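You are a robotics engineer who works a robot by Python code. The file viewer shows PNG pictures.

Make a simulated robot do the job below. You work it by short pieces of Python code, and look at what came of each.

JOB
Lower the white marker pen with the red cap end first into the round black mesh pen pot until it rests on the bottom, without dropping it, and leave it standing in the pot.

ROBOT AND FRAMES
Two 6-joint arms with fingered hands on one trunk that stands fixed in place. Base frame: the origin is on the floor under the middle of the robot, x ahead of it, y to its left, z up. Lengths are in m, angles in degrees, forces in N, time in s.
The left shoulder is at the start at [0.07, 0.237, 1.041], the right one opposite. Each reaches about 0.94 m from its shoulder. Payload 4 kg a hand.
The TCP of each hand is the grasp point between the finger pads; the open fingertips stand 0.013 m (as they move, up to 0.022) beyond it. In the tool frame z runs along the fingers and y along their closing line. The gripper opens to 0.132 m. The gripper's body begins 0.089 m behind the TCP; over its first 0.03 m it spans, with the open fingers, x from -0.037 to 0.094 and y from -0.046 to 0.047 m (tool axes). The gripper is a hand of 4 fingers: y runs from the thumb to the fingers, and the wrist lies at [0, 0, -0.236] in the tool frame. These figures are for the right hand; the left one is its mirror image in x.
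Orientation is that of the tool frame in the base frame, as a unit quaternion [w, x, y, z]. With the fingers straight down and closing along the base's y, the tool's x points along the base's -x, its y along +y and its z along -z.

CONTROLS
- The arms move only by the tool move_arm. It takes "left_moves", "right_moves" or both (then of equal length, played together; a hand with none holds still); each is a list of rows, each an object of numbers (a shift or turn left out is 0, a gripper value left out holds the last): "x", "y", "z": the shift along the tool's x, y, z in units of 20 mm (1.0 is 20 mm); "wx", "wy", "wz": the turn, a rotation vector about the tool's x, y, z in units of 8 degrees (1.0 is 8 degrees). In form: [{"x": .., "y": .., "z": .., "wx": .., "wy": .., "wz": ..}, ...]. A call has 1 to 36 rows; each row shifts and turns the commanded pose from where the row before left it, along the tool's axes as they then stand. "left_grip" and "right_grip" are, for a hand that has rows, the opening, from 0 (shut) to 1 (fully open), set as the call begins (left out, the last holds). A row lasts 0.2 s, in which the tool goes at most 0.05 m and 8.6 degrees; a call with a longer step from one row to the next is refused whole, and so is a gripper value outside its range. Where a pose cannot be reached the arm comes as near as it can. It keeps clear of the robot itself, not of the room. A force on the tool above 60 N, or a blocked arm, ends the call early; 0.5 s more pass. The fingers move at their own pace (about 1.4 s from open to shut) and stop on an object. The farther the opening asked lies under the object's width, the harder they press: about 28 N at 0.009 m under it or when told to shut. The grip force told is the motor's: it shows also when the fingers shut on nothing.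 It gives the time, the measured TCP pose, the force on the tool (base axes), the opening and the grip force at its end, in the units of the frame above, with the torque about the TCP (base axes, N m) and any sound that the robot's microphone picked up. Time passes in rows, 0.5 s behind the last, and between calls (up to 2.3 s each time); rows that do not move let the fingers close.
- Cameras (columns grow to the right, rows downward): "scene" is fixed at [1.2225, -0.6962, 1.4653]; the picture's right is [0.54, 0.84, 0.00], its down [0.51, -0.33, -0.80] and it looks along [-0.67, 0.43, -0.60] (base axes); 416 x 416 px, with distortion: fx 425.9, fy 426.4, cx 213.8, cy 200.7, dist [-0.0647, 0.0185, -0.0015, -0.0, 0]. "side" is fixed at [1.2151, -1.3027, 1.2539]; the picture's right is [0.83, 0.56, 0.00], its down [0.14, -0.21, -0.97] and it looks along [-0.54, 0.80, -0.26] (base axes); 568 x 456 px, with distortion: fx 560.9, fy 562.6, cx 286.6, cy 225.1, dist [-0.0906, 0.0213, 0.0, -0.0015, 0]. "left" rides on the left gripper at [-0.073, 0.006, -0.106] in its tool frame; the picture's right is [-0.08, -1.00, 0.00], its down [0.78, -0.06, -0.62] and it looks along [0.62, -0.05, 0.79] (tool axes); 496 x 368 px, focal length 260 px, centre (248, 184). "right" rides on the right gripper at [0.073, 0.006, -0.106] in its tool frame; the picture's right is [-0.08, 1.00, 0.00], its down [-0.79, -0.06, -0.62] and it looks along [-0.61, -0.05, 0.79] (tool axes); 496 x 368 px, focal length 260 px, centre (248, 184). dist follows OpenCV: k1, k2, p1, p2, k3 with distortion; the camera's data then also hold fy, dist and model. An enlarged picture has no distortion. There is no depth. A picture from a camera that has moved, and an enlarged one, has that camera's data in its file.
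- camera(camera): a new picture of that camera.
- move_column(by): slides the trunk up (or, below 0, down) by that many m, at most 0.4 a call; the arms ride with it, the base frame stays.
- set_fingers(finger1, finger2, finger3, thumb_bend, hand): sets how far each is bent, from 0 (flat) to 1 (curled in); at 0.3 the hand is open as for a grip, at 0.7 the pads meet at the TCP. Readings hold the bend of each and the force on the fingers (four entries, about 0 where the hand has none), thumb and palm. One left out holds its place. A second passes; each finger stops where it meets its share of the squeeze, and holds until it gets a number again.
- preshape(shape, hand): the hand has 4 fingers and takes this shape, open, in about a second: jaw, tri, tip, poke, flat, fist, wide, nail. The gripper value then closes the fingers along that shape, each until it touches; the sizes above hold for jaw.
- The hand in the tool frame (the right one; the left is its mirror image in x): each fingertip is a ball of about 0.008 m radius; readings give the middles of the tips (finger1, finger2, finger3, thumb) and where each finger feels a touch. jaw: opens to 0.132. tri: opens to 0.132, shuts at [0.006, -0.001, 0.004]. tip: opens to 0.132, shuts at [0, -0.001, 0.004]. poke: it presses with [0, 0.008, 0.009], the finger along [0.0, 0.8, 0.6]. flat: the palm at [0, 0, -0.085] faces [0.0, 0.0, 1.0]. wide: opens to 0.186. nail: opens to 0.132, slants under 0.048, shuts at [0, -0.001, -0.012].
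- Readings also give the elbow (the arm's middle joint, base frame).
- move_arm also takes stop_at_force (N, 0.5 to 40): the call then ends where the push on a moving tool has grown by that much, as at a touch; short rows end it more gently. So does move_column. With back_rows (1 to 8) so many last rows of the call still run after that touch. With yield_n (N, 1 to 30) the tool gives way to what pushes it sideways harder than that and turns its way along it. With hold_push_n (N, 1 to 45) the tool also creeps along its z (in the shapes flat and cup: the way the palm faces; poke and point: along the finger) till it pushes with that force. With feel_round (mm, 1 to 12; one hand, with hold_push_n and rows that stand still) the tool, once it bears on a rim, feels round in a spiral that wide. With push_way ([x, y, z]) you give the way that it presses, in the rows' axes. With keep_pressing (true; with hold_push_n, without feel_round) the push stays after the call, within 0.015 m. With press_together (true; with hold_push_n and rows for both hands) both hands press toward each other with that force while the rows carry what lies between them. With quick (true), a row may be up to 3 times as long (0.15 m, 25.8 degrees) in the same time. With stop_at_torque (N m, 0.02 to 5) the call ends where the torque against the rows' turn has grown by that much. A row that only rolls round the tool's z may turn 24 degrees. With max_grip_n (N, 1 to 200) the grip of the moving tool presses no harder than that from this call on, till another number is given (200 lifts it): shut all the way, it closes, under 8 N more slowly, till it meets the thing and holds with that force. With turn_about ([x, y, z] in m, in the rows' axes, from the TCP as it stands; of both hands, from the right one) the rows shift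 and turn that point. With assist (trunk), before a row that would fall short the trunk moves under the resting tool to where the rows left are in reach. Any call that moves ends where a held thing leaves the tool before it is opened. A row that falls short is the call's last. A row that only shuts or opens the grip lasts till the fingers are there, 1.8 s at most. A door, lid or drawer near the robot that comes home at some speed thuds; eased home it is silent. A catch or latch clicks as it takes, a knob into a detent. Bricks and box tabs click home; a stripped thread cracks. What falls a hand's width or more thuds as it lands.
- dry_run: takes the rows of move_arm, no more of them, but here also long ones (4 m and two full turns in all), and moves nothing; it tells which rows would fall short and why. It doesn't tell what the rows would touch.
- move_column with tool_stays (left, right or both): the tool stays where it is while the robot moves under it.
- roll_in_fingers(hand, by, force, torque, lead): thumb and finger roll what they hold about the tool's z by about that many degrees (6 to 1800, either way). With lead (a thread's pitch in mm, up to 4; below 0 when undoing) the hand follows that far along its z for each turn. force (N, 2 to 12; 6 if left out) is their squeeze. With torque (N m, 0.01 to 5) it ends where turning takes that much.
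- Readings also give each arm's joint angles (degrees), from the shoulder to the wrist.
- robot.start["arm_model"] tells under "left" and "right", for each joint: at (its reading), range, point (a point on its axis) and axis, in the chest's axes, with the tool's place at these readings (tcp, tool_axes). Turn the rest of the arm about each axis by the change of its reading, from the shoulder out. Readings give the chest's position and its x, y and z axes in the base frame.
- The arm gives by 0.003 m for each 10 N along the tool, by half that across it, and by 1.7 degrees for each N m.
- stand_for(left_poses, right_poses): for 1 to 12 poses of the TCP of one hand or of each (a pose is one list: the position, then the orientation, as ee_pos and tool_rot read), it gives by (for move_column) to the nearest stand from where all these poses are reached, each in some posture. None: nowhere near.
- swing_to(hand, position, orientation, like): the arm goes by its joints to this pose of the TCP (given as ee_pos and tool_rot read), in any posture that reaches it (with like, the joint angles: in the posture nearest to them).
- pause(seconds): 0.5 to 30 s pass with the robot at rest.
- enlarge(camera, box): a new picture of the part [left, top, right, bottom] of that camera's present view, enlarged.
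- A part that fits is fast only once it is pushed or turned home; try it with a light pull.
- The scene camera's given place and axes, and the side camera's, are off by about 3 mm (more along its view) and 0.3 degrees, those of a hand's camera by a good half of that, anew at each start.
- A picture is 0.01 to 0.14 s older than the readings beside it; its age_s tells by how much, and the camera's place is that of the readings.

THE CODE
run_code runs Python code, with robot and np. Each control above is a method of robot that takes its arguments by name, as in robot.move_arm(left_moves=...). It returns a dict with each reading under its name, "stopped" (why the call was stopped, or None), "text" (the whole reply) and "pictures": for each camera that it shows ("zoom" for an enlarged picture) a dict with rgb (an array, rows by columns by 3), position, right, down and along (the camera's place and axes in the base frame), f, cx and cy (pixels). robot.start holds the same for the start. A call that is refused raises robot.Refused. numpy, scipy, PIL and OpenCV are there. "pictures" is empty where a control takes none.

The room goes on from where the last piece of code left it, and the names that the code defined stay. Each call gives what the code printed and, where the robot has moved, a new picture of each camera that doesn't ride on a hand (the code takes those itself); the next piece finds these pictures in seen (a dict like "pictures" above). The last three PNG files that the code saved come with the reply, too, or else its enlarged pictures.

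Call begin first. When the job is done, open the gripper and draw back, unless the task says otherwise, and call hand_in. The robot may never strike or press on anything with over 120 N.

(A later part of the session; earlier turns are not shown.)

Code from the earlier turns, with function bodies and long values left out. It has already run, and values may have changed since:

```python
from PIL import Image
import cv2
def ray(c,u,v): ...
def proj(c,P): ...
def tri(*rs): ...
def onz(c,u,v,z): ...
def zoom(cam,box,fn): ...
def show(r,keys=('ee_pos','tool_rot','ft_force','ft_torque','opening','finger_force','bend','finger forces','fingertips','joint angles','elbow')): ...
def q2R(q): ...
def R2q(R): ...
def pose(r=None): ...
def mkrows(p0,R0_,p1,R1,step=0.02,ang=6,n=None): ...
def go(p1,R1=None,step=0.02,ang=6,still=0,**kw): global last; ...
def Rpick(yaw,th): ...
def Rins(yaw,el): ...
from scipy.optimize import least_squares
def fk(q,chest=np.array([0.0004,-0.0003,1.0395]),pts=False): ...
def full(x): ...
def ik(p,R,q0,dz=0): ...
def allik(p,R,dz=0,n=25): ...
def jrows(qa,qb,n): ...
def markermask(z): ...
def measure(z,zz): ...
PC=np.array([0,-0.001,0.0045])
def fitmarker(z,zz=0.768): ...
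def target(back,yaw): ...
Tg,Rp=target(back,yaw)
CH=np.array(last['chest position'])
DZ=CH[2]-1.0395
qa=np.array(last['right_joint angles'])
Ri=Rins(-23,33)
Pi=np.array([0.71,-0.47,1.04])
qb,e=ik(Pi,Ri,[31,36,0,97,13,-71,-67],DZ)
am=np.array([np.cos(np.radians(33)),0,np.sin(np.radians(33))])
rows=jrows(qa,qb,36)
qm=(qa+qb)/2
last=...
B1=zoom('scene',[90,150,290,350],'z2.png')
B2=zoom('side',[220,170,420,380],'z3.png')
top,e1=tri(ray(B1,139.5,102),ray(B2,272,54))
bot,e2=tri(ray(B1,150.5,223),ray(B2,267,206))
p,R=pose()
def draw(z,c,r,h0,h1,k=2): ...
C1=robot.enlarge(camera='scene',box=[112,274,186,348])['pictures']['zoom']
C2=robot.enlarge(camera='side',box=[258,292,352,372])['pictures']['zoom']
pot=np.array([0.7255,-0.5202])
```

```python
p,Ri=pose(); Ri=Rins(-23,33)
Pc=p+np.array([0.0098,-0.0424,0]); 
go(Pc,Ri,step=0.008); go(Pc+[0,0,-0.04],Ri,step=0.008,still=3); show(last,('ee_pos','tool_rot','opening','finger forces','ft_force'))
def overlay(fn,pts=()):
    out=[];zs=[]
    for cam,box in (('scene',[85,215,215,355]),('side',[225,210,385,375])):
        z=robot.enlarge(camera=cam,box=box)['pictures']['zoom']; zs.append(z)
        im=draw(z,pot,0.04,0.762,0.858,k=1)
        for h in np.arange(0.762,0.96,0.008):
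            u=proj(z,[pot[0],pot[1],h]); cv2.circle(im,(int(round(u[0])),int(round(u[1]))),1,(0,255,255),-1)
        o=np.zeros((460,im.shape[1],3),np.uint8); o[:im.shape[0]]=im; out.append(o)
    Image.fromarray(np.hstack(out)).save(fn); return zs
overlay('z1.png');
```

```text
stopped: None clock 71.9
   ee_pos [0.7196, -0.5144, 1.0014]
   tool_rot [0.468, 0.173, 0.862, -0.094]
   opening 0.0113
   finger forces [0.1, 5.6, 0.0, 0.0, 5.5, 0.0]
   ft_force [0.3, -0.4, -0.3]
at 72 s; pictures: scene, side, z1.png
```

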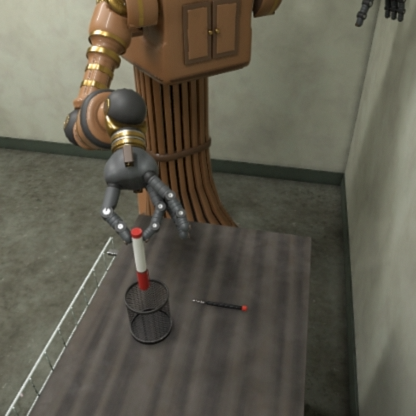

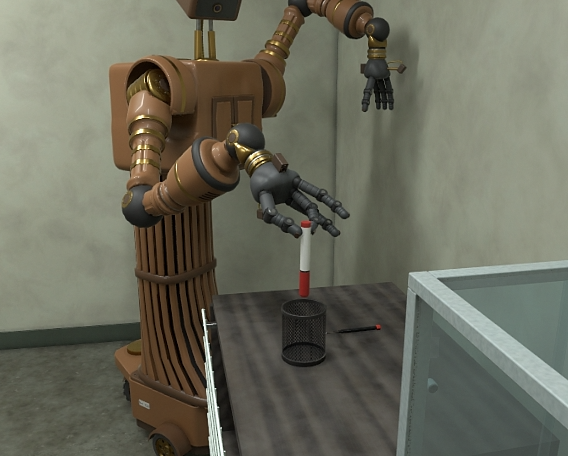

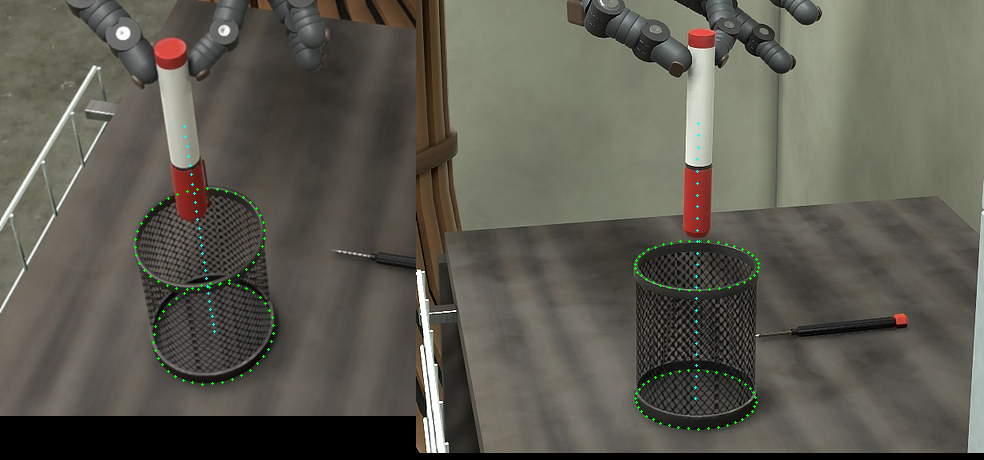

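```python
Pc=np.array([0.7205,-0.5125,0])
go(Pc+[0,0,0.965],Ri,step=0.005,stop_at_force=2.5); show(last,('ee_pos','finger forces','ft_force'))
overlay('z1.png')
if not last['stopped']:
    go(Pc+[0,0,0.901],Ri,step=0.005,stop_at_force=2.5,still=2); show(last,('ee_pos','tool_rot','finger forces','ft_force','mean force','elbow'))
overlay('z2.png');
H2=robot.camera(camera='right')['pictures']['right']; Image.fromarray(cv2.resize(H2['rgb'][::-1,::-1].copy(),None,fx=2,fy=2,interpolation=cv2.INTER_CUBIC)).save('z3.png')
```

```text
stopped: None clock 74.1
   ee_pos [0.7215, -0.5115, 0.965]
   finger forces [0.1, 5.3, 0.0, 0.0, 5.4, 0.0]
   ft_force [1.1, -0.1, -0.8]
stopped: None clock 77.2
   ee_pos [0.7207, -0.5115, 0.9032]
   tool_rot [0.469, 0.174, 0.861, -0.095]
   finger forces [0.0, 5.1, 0.0, 0.1, 5.3, 0.0]
   ft_force [-0.3, 0.2, -0.6]
   mean force [-0.09, -0.43, -0.03]
   elbow [0.2085, -0.42, 0.9362]
at 77 s; pictures: scene, side, z1.png, z2.png, z3.png
```

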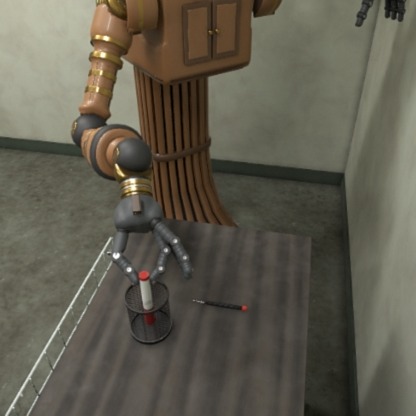

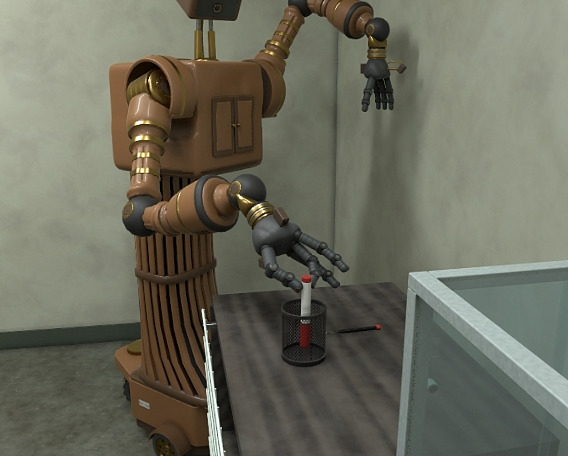

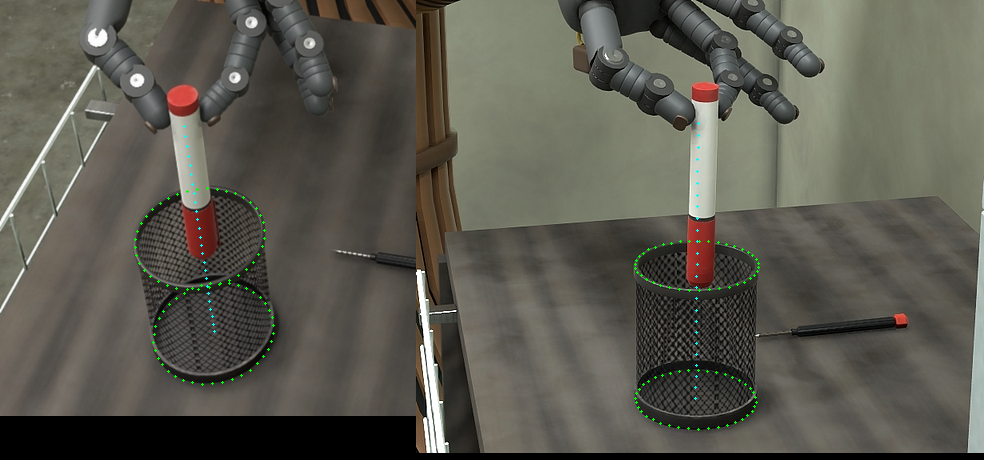

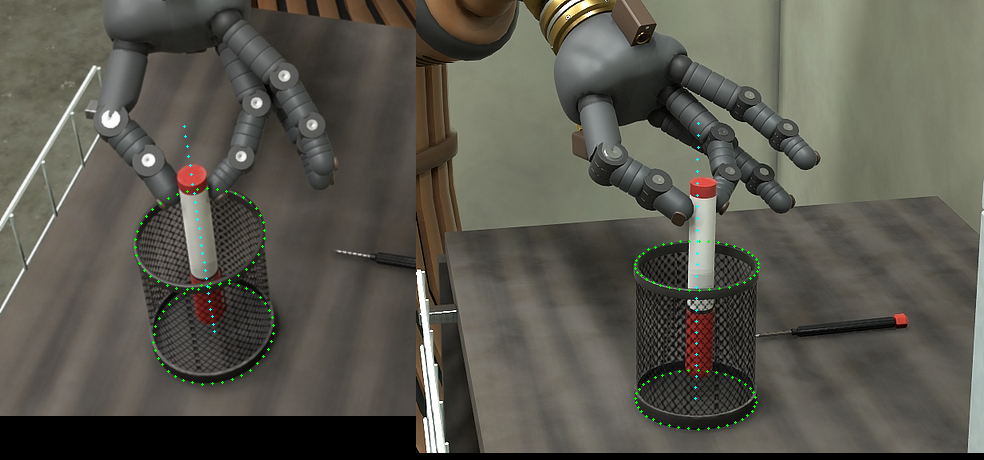

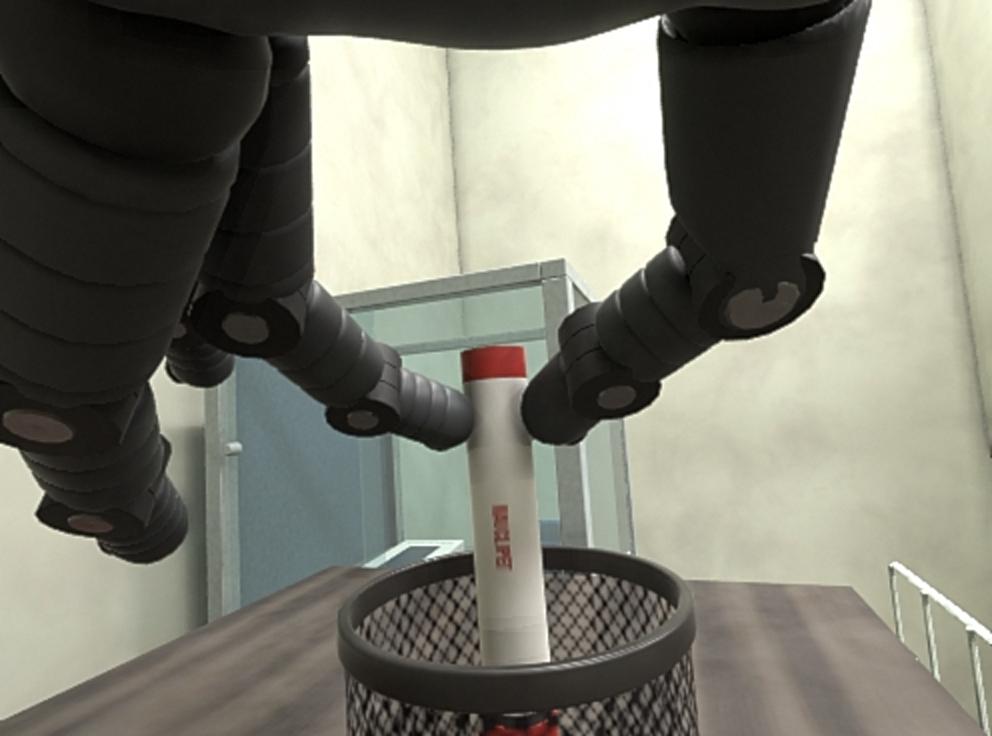

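```python
go(Pc+[0,0,0.892],Ri,step=0.002,stop_at_force=2); show(last,('ee_pos','ft_force'))
if not last['stopped']:
    go(Pc+[0,0,0.879],Ri,step=0.0006,stop_at_force=1.8)
show(last,('ee_pos','tool_rot','finger forces','ft_force','fingertips','touch'))
last=robot.pause(seconds=1.5); show(last,('ee_pos','ft_force','mean force'))
overlay('z1.png'); A13=zoom('right',[110,0,400,220],'z2.png')
```

```text
stopped: None clock 78.8
   ee_pos [0.7207, -0.5132, 0.8906]
   ft_force [-0.4, -0.3, -0.6]
stopped: stopped in row 14 (right hand): the force on the tool changed by as much as was asked; the commanded pose now lies on the row's line, as far along as the tool got clock 82.2
   ee_pos [0.7198, -0.5142, 0.8846]
   tool_rot [0.469, 0.174, 0.86, -0.095]
   finger forces [0.0, 7.1, 0.0, 0.1, 6.9, 0.0]
   ft_force [-0.7, -0.1, 0.2]
   fingertips [[0.0234, 0.0767, 0.0045], [-0.0005, 0.0135, 0.0057], [-0.023, 0.0763, 0.0037], [-0.0001, -0.0145, 0.0033]]
   touch [None, [-0.0006, 0.0085, 0.0066], None, [-0.0006, -0.0077, 0.0057]]
stopped: None clock 83.7
   ee_pos [0.7203, -0.5147, 0.8847]
   ft_force [0.0, 0.2, 0.7]
   mean force [-0.05, -0.11, 0.94]
at 84 s; pictures: scene, side, z1.png, z2.png
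```

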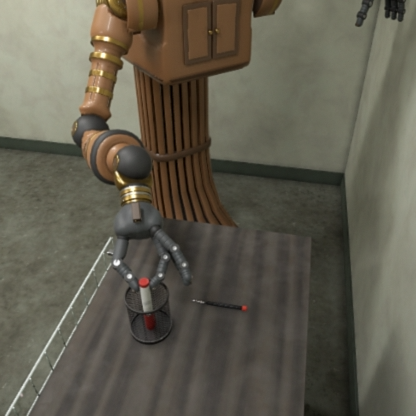

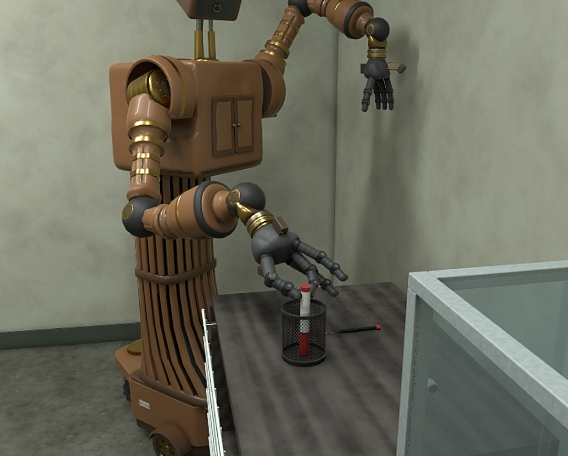

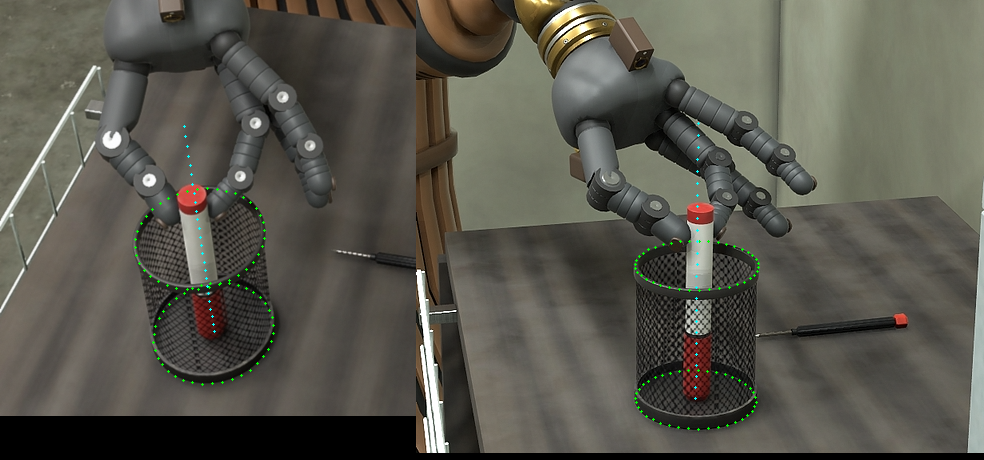

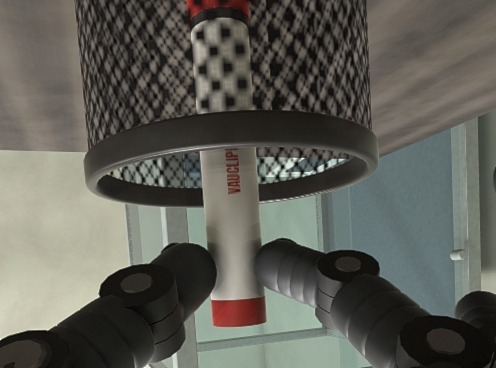

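```python
p_touch,R_touch=pose()
hh=np.array([np.cos(np.radians(-23)),np.sin(np.radians(-23)),0])
footT=R_touch.T@(R_touch@np.array([0,0,0.006])+np.array([-0.0015,0,-0.121]))   # foot centre in the tool frame
F=p_touch+R_touch@footT; print('foot',F)
go(p_touch+[0,0,0.006],Ri,step=0.002); show(last,('ee_pos','ft_force'))
F2=F+[0,0,0.007]-hh*0.003
p,R=pose(); rows=[]
for el in np.linspace(33,48,13)[1:]:
    Rn=Rins(-23,el); pn=F2-Rn@footT; rows+=mkrows(p,R,pn,Rn,n=1); p,R=pn,Rn
last=robot.move_arm(right_moves=rows+[{}]*2,stop_at_force=2.5); show(last,('ee_pos','tool_rot','finger forces','ft_force','mean force'))
p,R=pose(); print('foot now',p+R@footT)
zs=overlay('z1.png')
H3=robot.camera(camera='right')['pictures']['right']; Image.fromarray(cv2.resize(H3['rgb'][::-1,::-1].copy(),None,fx=2,fy=2,interpolation=cv2.INTER_CUBIC)).save('z3.png')
```

```text
foot [ 0.7234 -0.5167  0.7604]
stopped: None clock 84.9
   ee_pos [0.7205, -0.5138, 0.8917]
   ft_force [-0.7, -0.5, -0.2]
stopped: None clock 88.2
   ee_pos [0.7443, -0.5268, 0.8874]
   tool_rot [0.35, 0.187, 0.915, -0.071]
   finger forces [0.0, 5.7, 0.0, 0.0, 5.8, 0.0]
   ft_force [-0.5, -0.4, -1.0]
   mean force [-0.14, -0.08, -0.39]
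foot now [ 0.7179 -0.5162  0.7664]
at 88 s; pictures: scene, side, z1.png, z3.png
```

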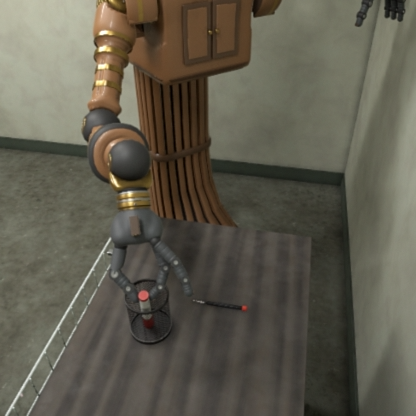

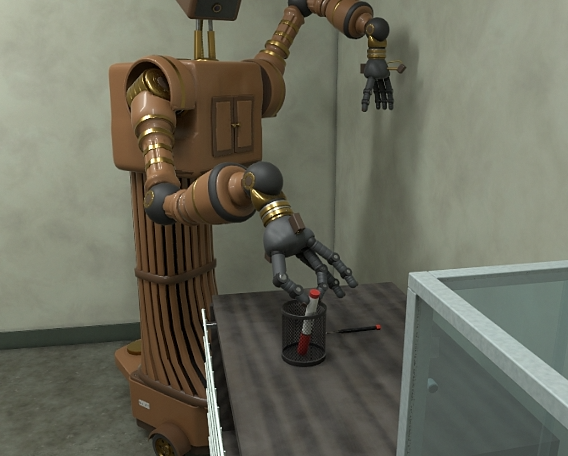

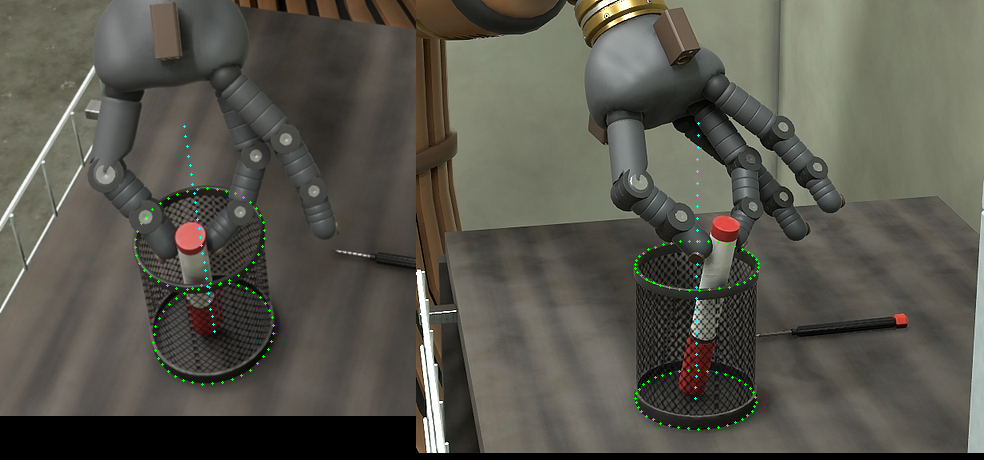

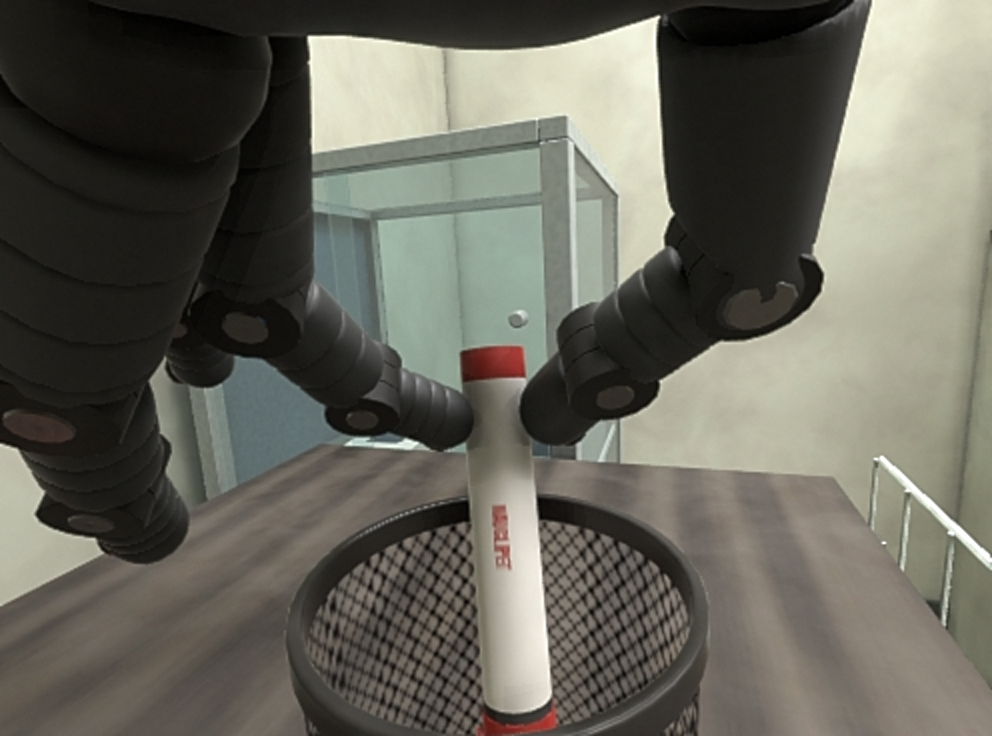

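```python
def unflip(u,v): return 496-(u+0.5)/2, 368-(v+0.5)/2
def fitrim(pairs):
    def f(x):
        out=[]
        for Hc,pts in pairs:
            for u,v in pts:
                P=onz(Hc,*unflip(u,v),x[2]); o,d=ray(Hc,*unflip(u,v))
                # distance of the ray from the rim's centre line (torus of tube radius .0018)
                t=np.linspace(0,2*np.pi,1500); C=np.c_[x[0]+x[3]*np.cos(t),x[1]+x[3]*np.sin(t),np.full_like(t,x[2])]
                out.append(np.linalg.norm(np.cross(C-o,d),axis=1).min()-0.0018)
        out.append((x[3]-0.0387)*1.0)
        return np.array(out)*1000
    s=least_squares(f,[0.7235,-0.515,0.853,0.0385],x_scale=0.001); return s.x,s.fun.round(1)
print(fitrim([(H3,[(287,640),(708,620),(440,499),(560,495),(340,543),(650,526)]),(H2,[(337,625),(696,608),(560,547),(420,563),(640,557)])]))
p,R=pose()
pin=p+R@np.array([0,0,0.006]); ft=p+R@footT; print('pinch',pin,'foot',ft)
topc,e=tri(ray(zs[0],190.5,235),ray(zs[1],725.5-416,222)); botc,e2=tri(ray(zs[0],203,327),ray(zs[1],690-416,393)); print(topc,e,botc,e2)
def gap(a,b,c,zr):
    m=a+(b-a)*(zr-a[2])/(b[2]-a[2]); ph=np.arccos(abs((b-a)[2])/np.linalg.norm(b-a))
    print('offset',m[:2]-c,'lean',np.degrees(ph).round(1),'gap',0.037-np.linalg.norm(m[:2]-c)-0.0085/np.cos(ph))
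gap(topc,botc,pot,0.857); gap(pin,ft,np.array([0.7235,-0.515]),0.854)
```

```text
(array([ 0.7215, -0.5137,  0.8555,  0.0389]), array([-0. , -0. ,  0.1,  0. ,  0. ,  0.1,  0.1, -0. , -0.3, -0.3,  0.3,
        0.2]))
pinch [ 0.748  -0.5284  0.8829] foot [ 0.7179 -0.5162  0.7664]
[ 0.7562 -0.5364  0.8998] [0.0004624737121673923, 0.0004624737121674671] [ 0.7244 -0.5263  0.7689] [0.0008209137946740592, 0.0008209137946739452]
offset [ 0.0203 -0.0129] lean 14.3 gap 0.004167228065498973
offset [ 0.017  -0.0103] lean 15.6 gap 0.008273564973888297
at 88 s; pictures: none, as the robot has not moved
```

```python
Rf=Rins(-23,49.5)
Ff=ft.copy()
go(Ff-Rf@footT,Rf,step=0.001,ang=0.5,stop_at_force=2); show(last,('ee_pos','ft_force'))
go(Ff-Rf@footT+[0,0,-0.009],Rf,step=0.0005,stop_at_force=1.8); show(last,('ee_pos','tool_rot','finger forces','ft_force','touch'))
last=robot.pause(seconds=1.5); show(last,('ee_pos','mean force'))
p,R=pose(); pin=p+R@np.array([0,0,0.006]); ft=p+R@footT; print('pinch',pin,'foot',ft); gap(pin,ft,np.array([0.7215,-0.5137]),0.8555)
zs=overlay('z1.png')
H4=robot.camera(camera='right')['pictures']['right']; Image.fromarray(cv2.resize(H4['rgb'][::-1,::-1].copy(),None,fx=2,fy=2,interpolation=cv2.INTER_CUBIC)).save('z3.png')
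```

```text
stopped: None clock 89.3
   ee_pos [0.7483, -0.5269, 0.8873]
   ft_force [-0.6, 1.4, 0.2]
stopped: stopped in row 14 (right hand): the force on the tool changed by as much as was asked; the commanded pose now lies on the row's line, as far along as the tool got clock 92.5
   ee_pos [0.7479, -0.527, 0.8832]
   tool_rot [0.339, 0.186, 0.919, -0.071]
   finger forces [0.0, 6.7, 0.1, 0.0, 6.3, 0.0]
   ft_force [0.9, 1.1, 2.2]
   touch [None, [-0.001, 0.0086, 0.0066], None, [-0.0015, -0.008, 0.0064]]
stopped: None clock 94.0
   ee_pos [0.7481, -0.5275, 0.8833]
   mean force [0.55, 0.0, 0.9]
pinch [ 0.7517 -0.529   0.8787] foot [ 0.7185 -0.5163  0.763 ]
offset [ 0.0235 -0.0127] lean 17.1 gap 0.0013497595315117017
at 94 s; pictures: scene, side, z1.png, z3.png
```

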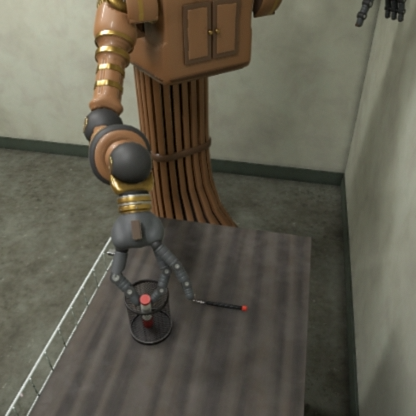

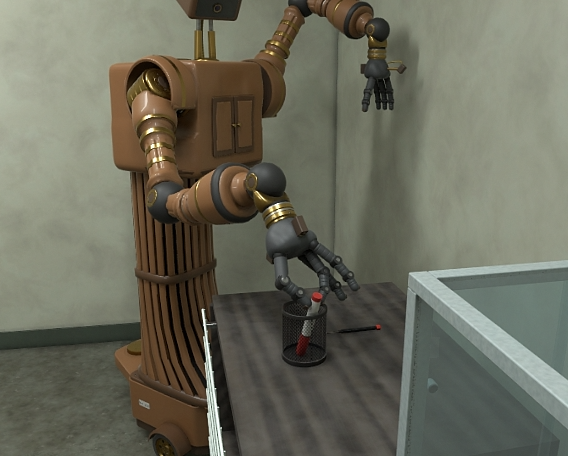

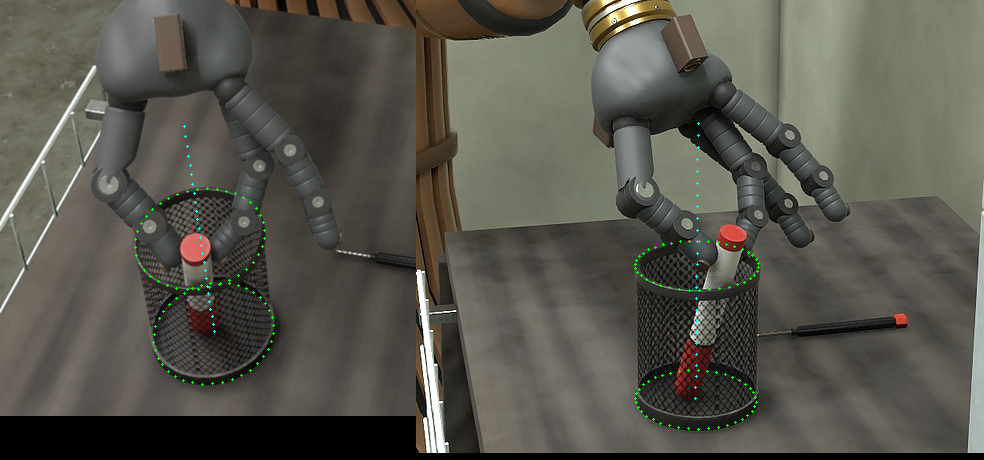

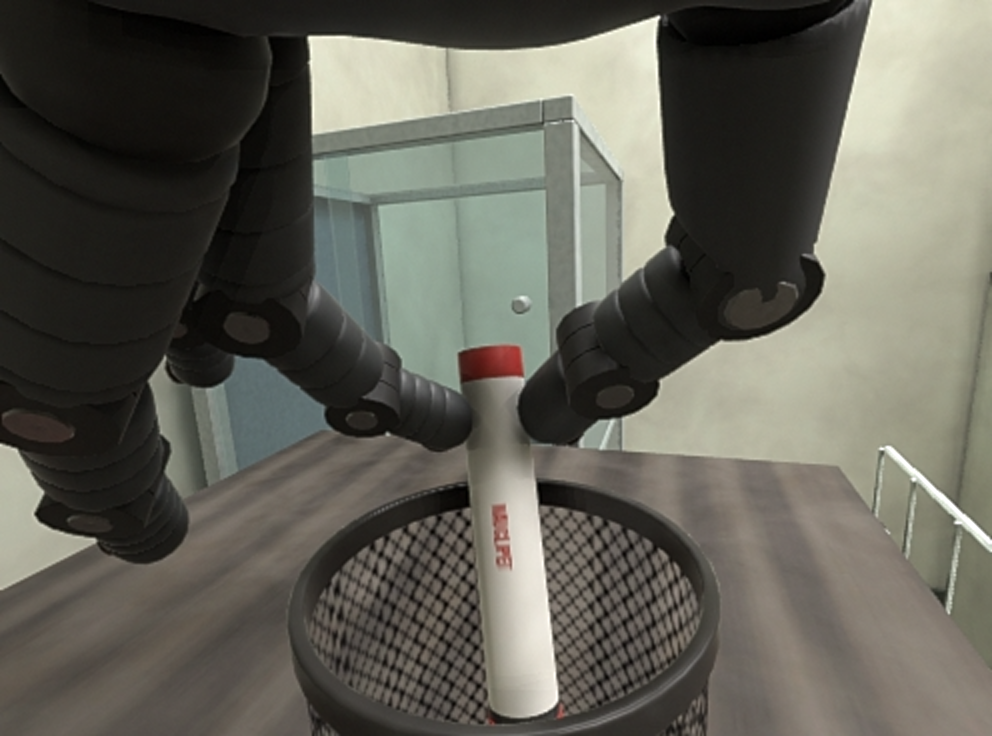

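```python
last=robot.move_arm(right_moves=[{}]*5,right_grip=0.17); show(last,('ee_pos','opening','finger forces','mean force','touch')); print([l for l in last['text'].split('\n') if 'sound' in l.lower() or 'hear' in l.lower()])
last=robot.move_arm(right_moves=[{}]*5,right_grip=0.34); show(last,('ee_pos','opening','finger forces','mean force','touch','fingertips')); print([l for l in last['text'].split('\n') if 'sound' in l.lower() or 'hear' in l.lower()])
zs=overlay('z1.png')
H5=robot.camera(camera='right')['pictures']['right']; Image.fromarray(cv2.resize(H5['rgb'][::-1,::-1].copy(),None,fx=2,fy=2,interpolation=cv2.INTER_CUBIC)).save('z3.png')
```

```text
stopped: None clock 97.0
   ee_pos [0.7486, -0.5241, 0.8826]
   opening 0.0222
   finger forces [0.0, 0.0, 0.0, 0.1, 0.0, 0.1]
   mean force [0.08, 0.02, 0.17]
   touch None
[]
stopped: None clock 98.9
   ee_pos [0.7494, -0.5248, 0.8833]
   opening 0.0454
   finger forces [0.0, 0.1, 0.0, 0.0, 0.1, 0.0]
   mean force [-0.03, -0.13, -0.02]
   touch None
   fingertips [[0.0232, 0.1025, -0.0128], [-0.0001, 0.0313, 0.0053], [-0.0232, 0.1031, -0.0131], [-0.0001, -0.032, 0.0034]]
[]
at 99 s; pictures: scene, side, z1.png, z3.png
```

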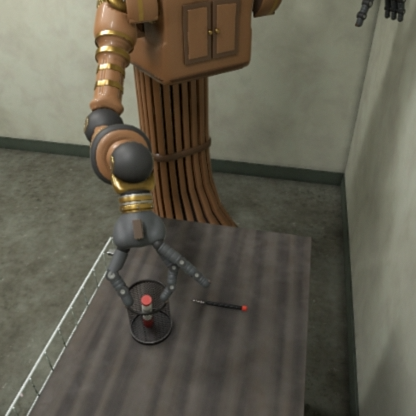

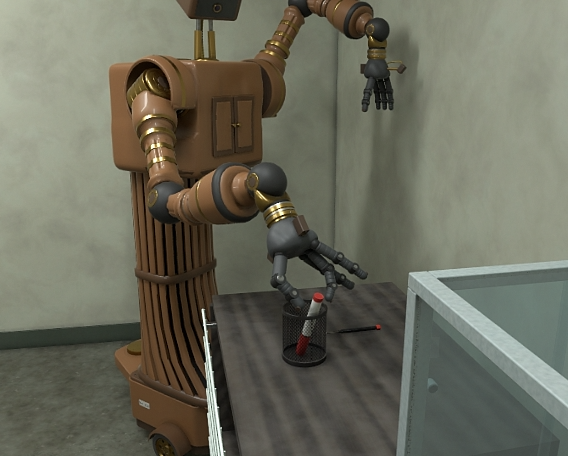

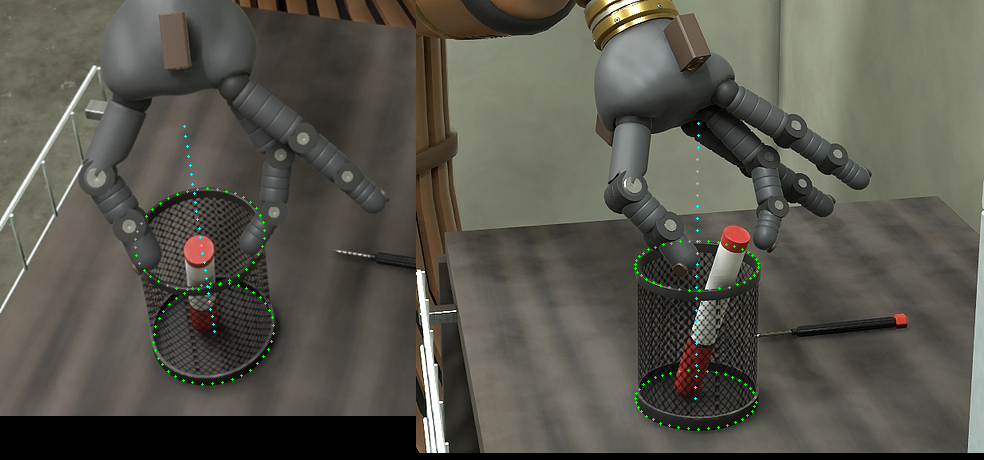

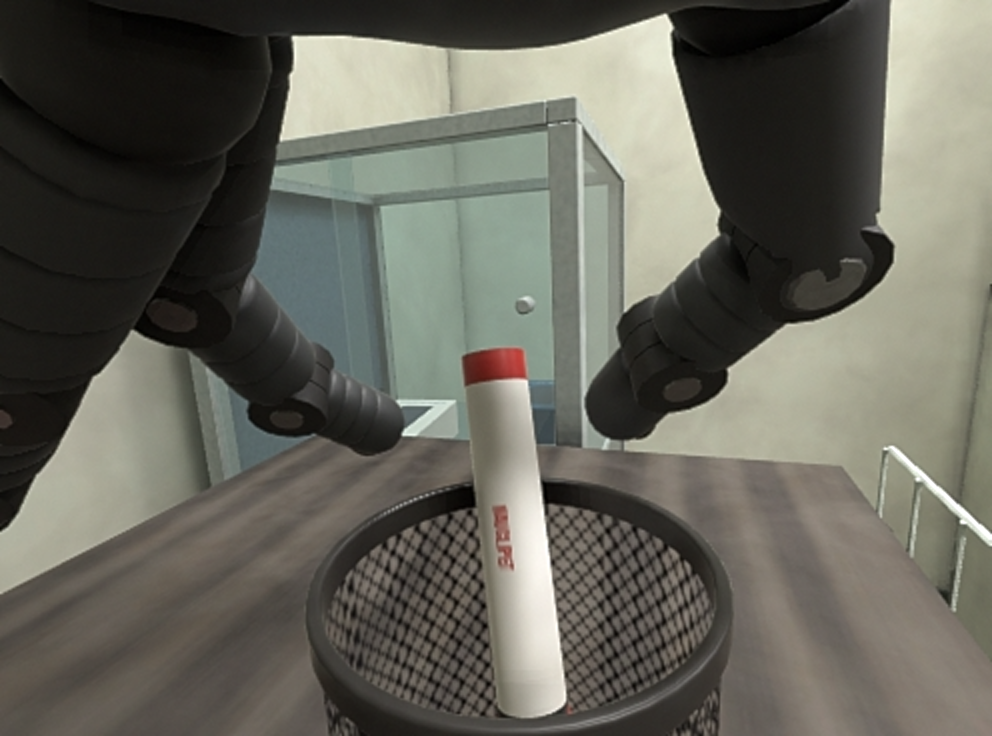

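```python
p,R=pose()
go(p-R[:,2]*0.06+[0,0,0.015],Rf,step=0.006,stop_at_force=3); show(last,('ee_pos','ft_force'))
go(p-R[:,2]*0.12+[0,0,0.09],Rf,step=0.015,right_grip=1.0,still=3); show(last,('ee_pos','opening','ft_force'))
zs=overlay('z1.png')
last=robot.pause(seconds=6)
zoom('scene',[110,260,270,360],'z2.png'); zoom('side',[258,280,352,372],'z3.png');
```

```text
stopped: None clock 103.0
   ee_pos [0.713, -0.5114, 0.9435]
   ft_force [-0.7, 0.9, -0.4]
stopped: None clock 105.9
   ee_pos [0.676, -0.4938, 1.0634]
   opening 0.1318
   ft_force [-0.3, -0.4, 0.9]
at 112 s; pictures: scene, side, z1.png, z2.png, z3.png
```

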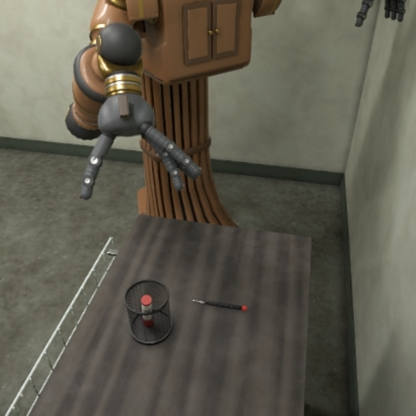

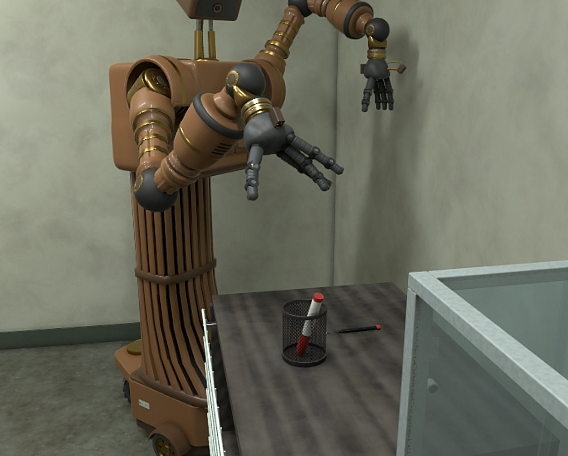

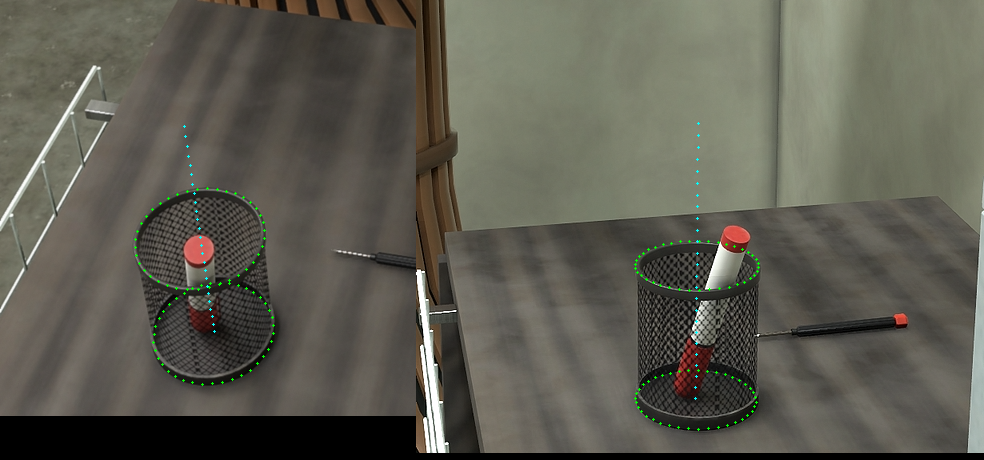

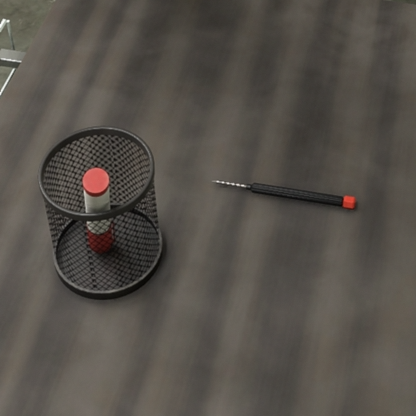

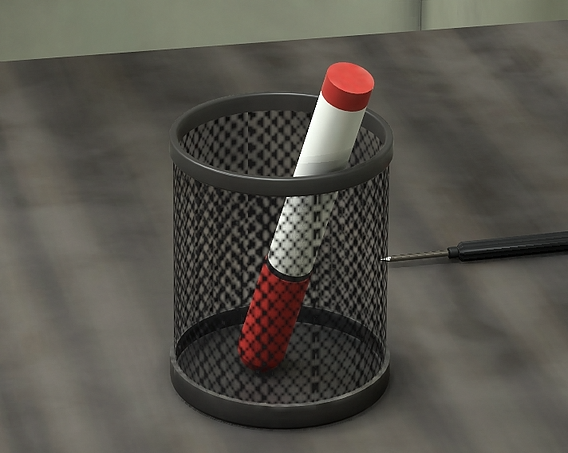

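Request:
hand_in()

```text
Handed in.
```

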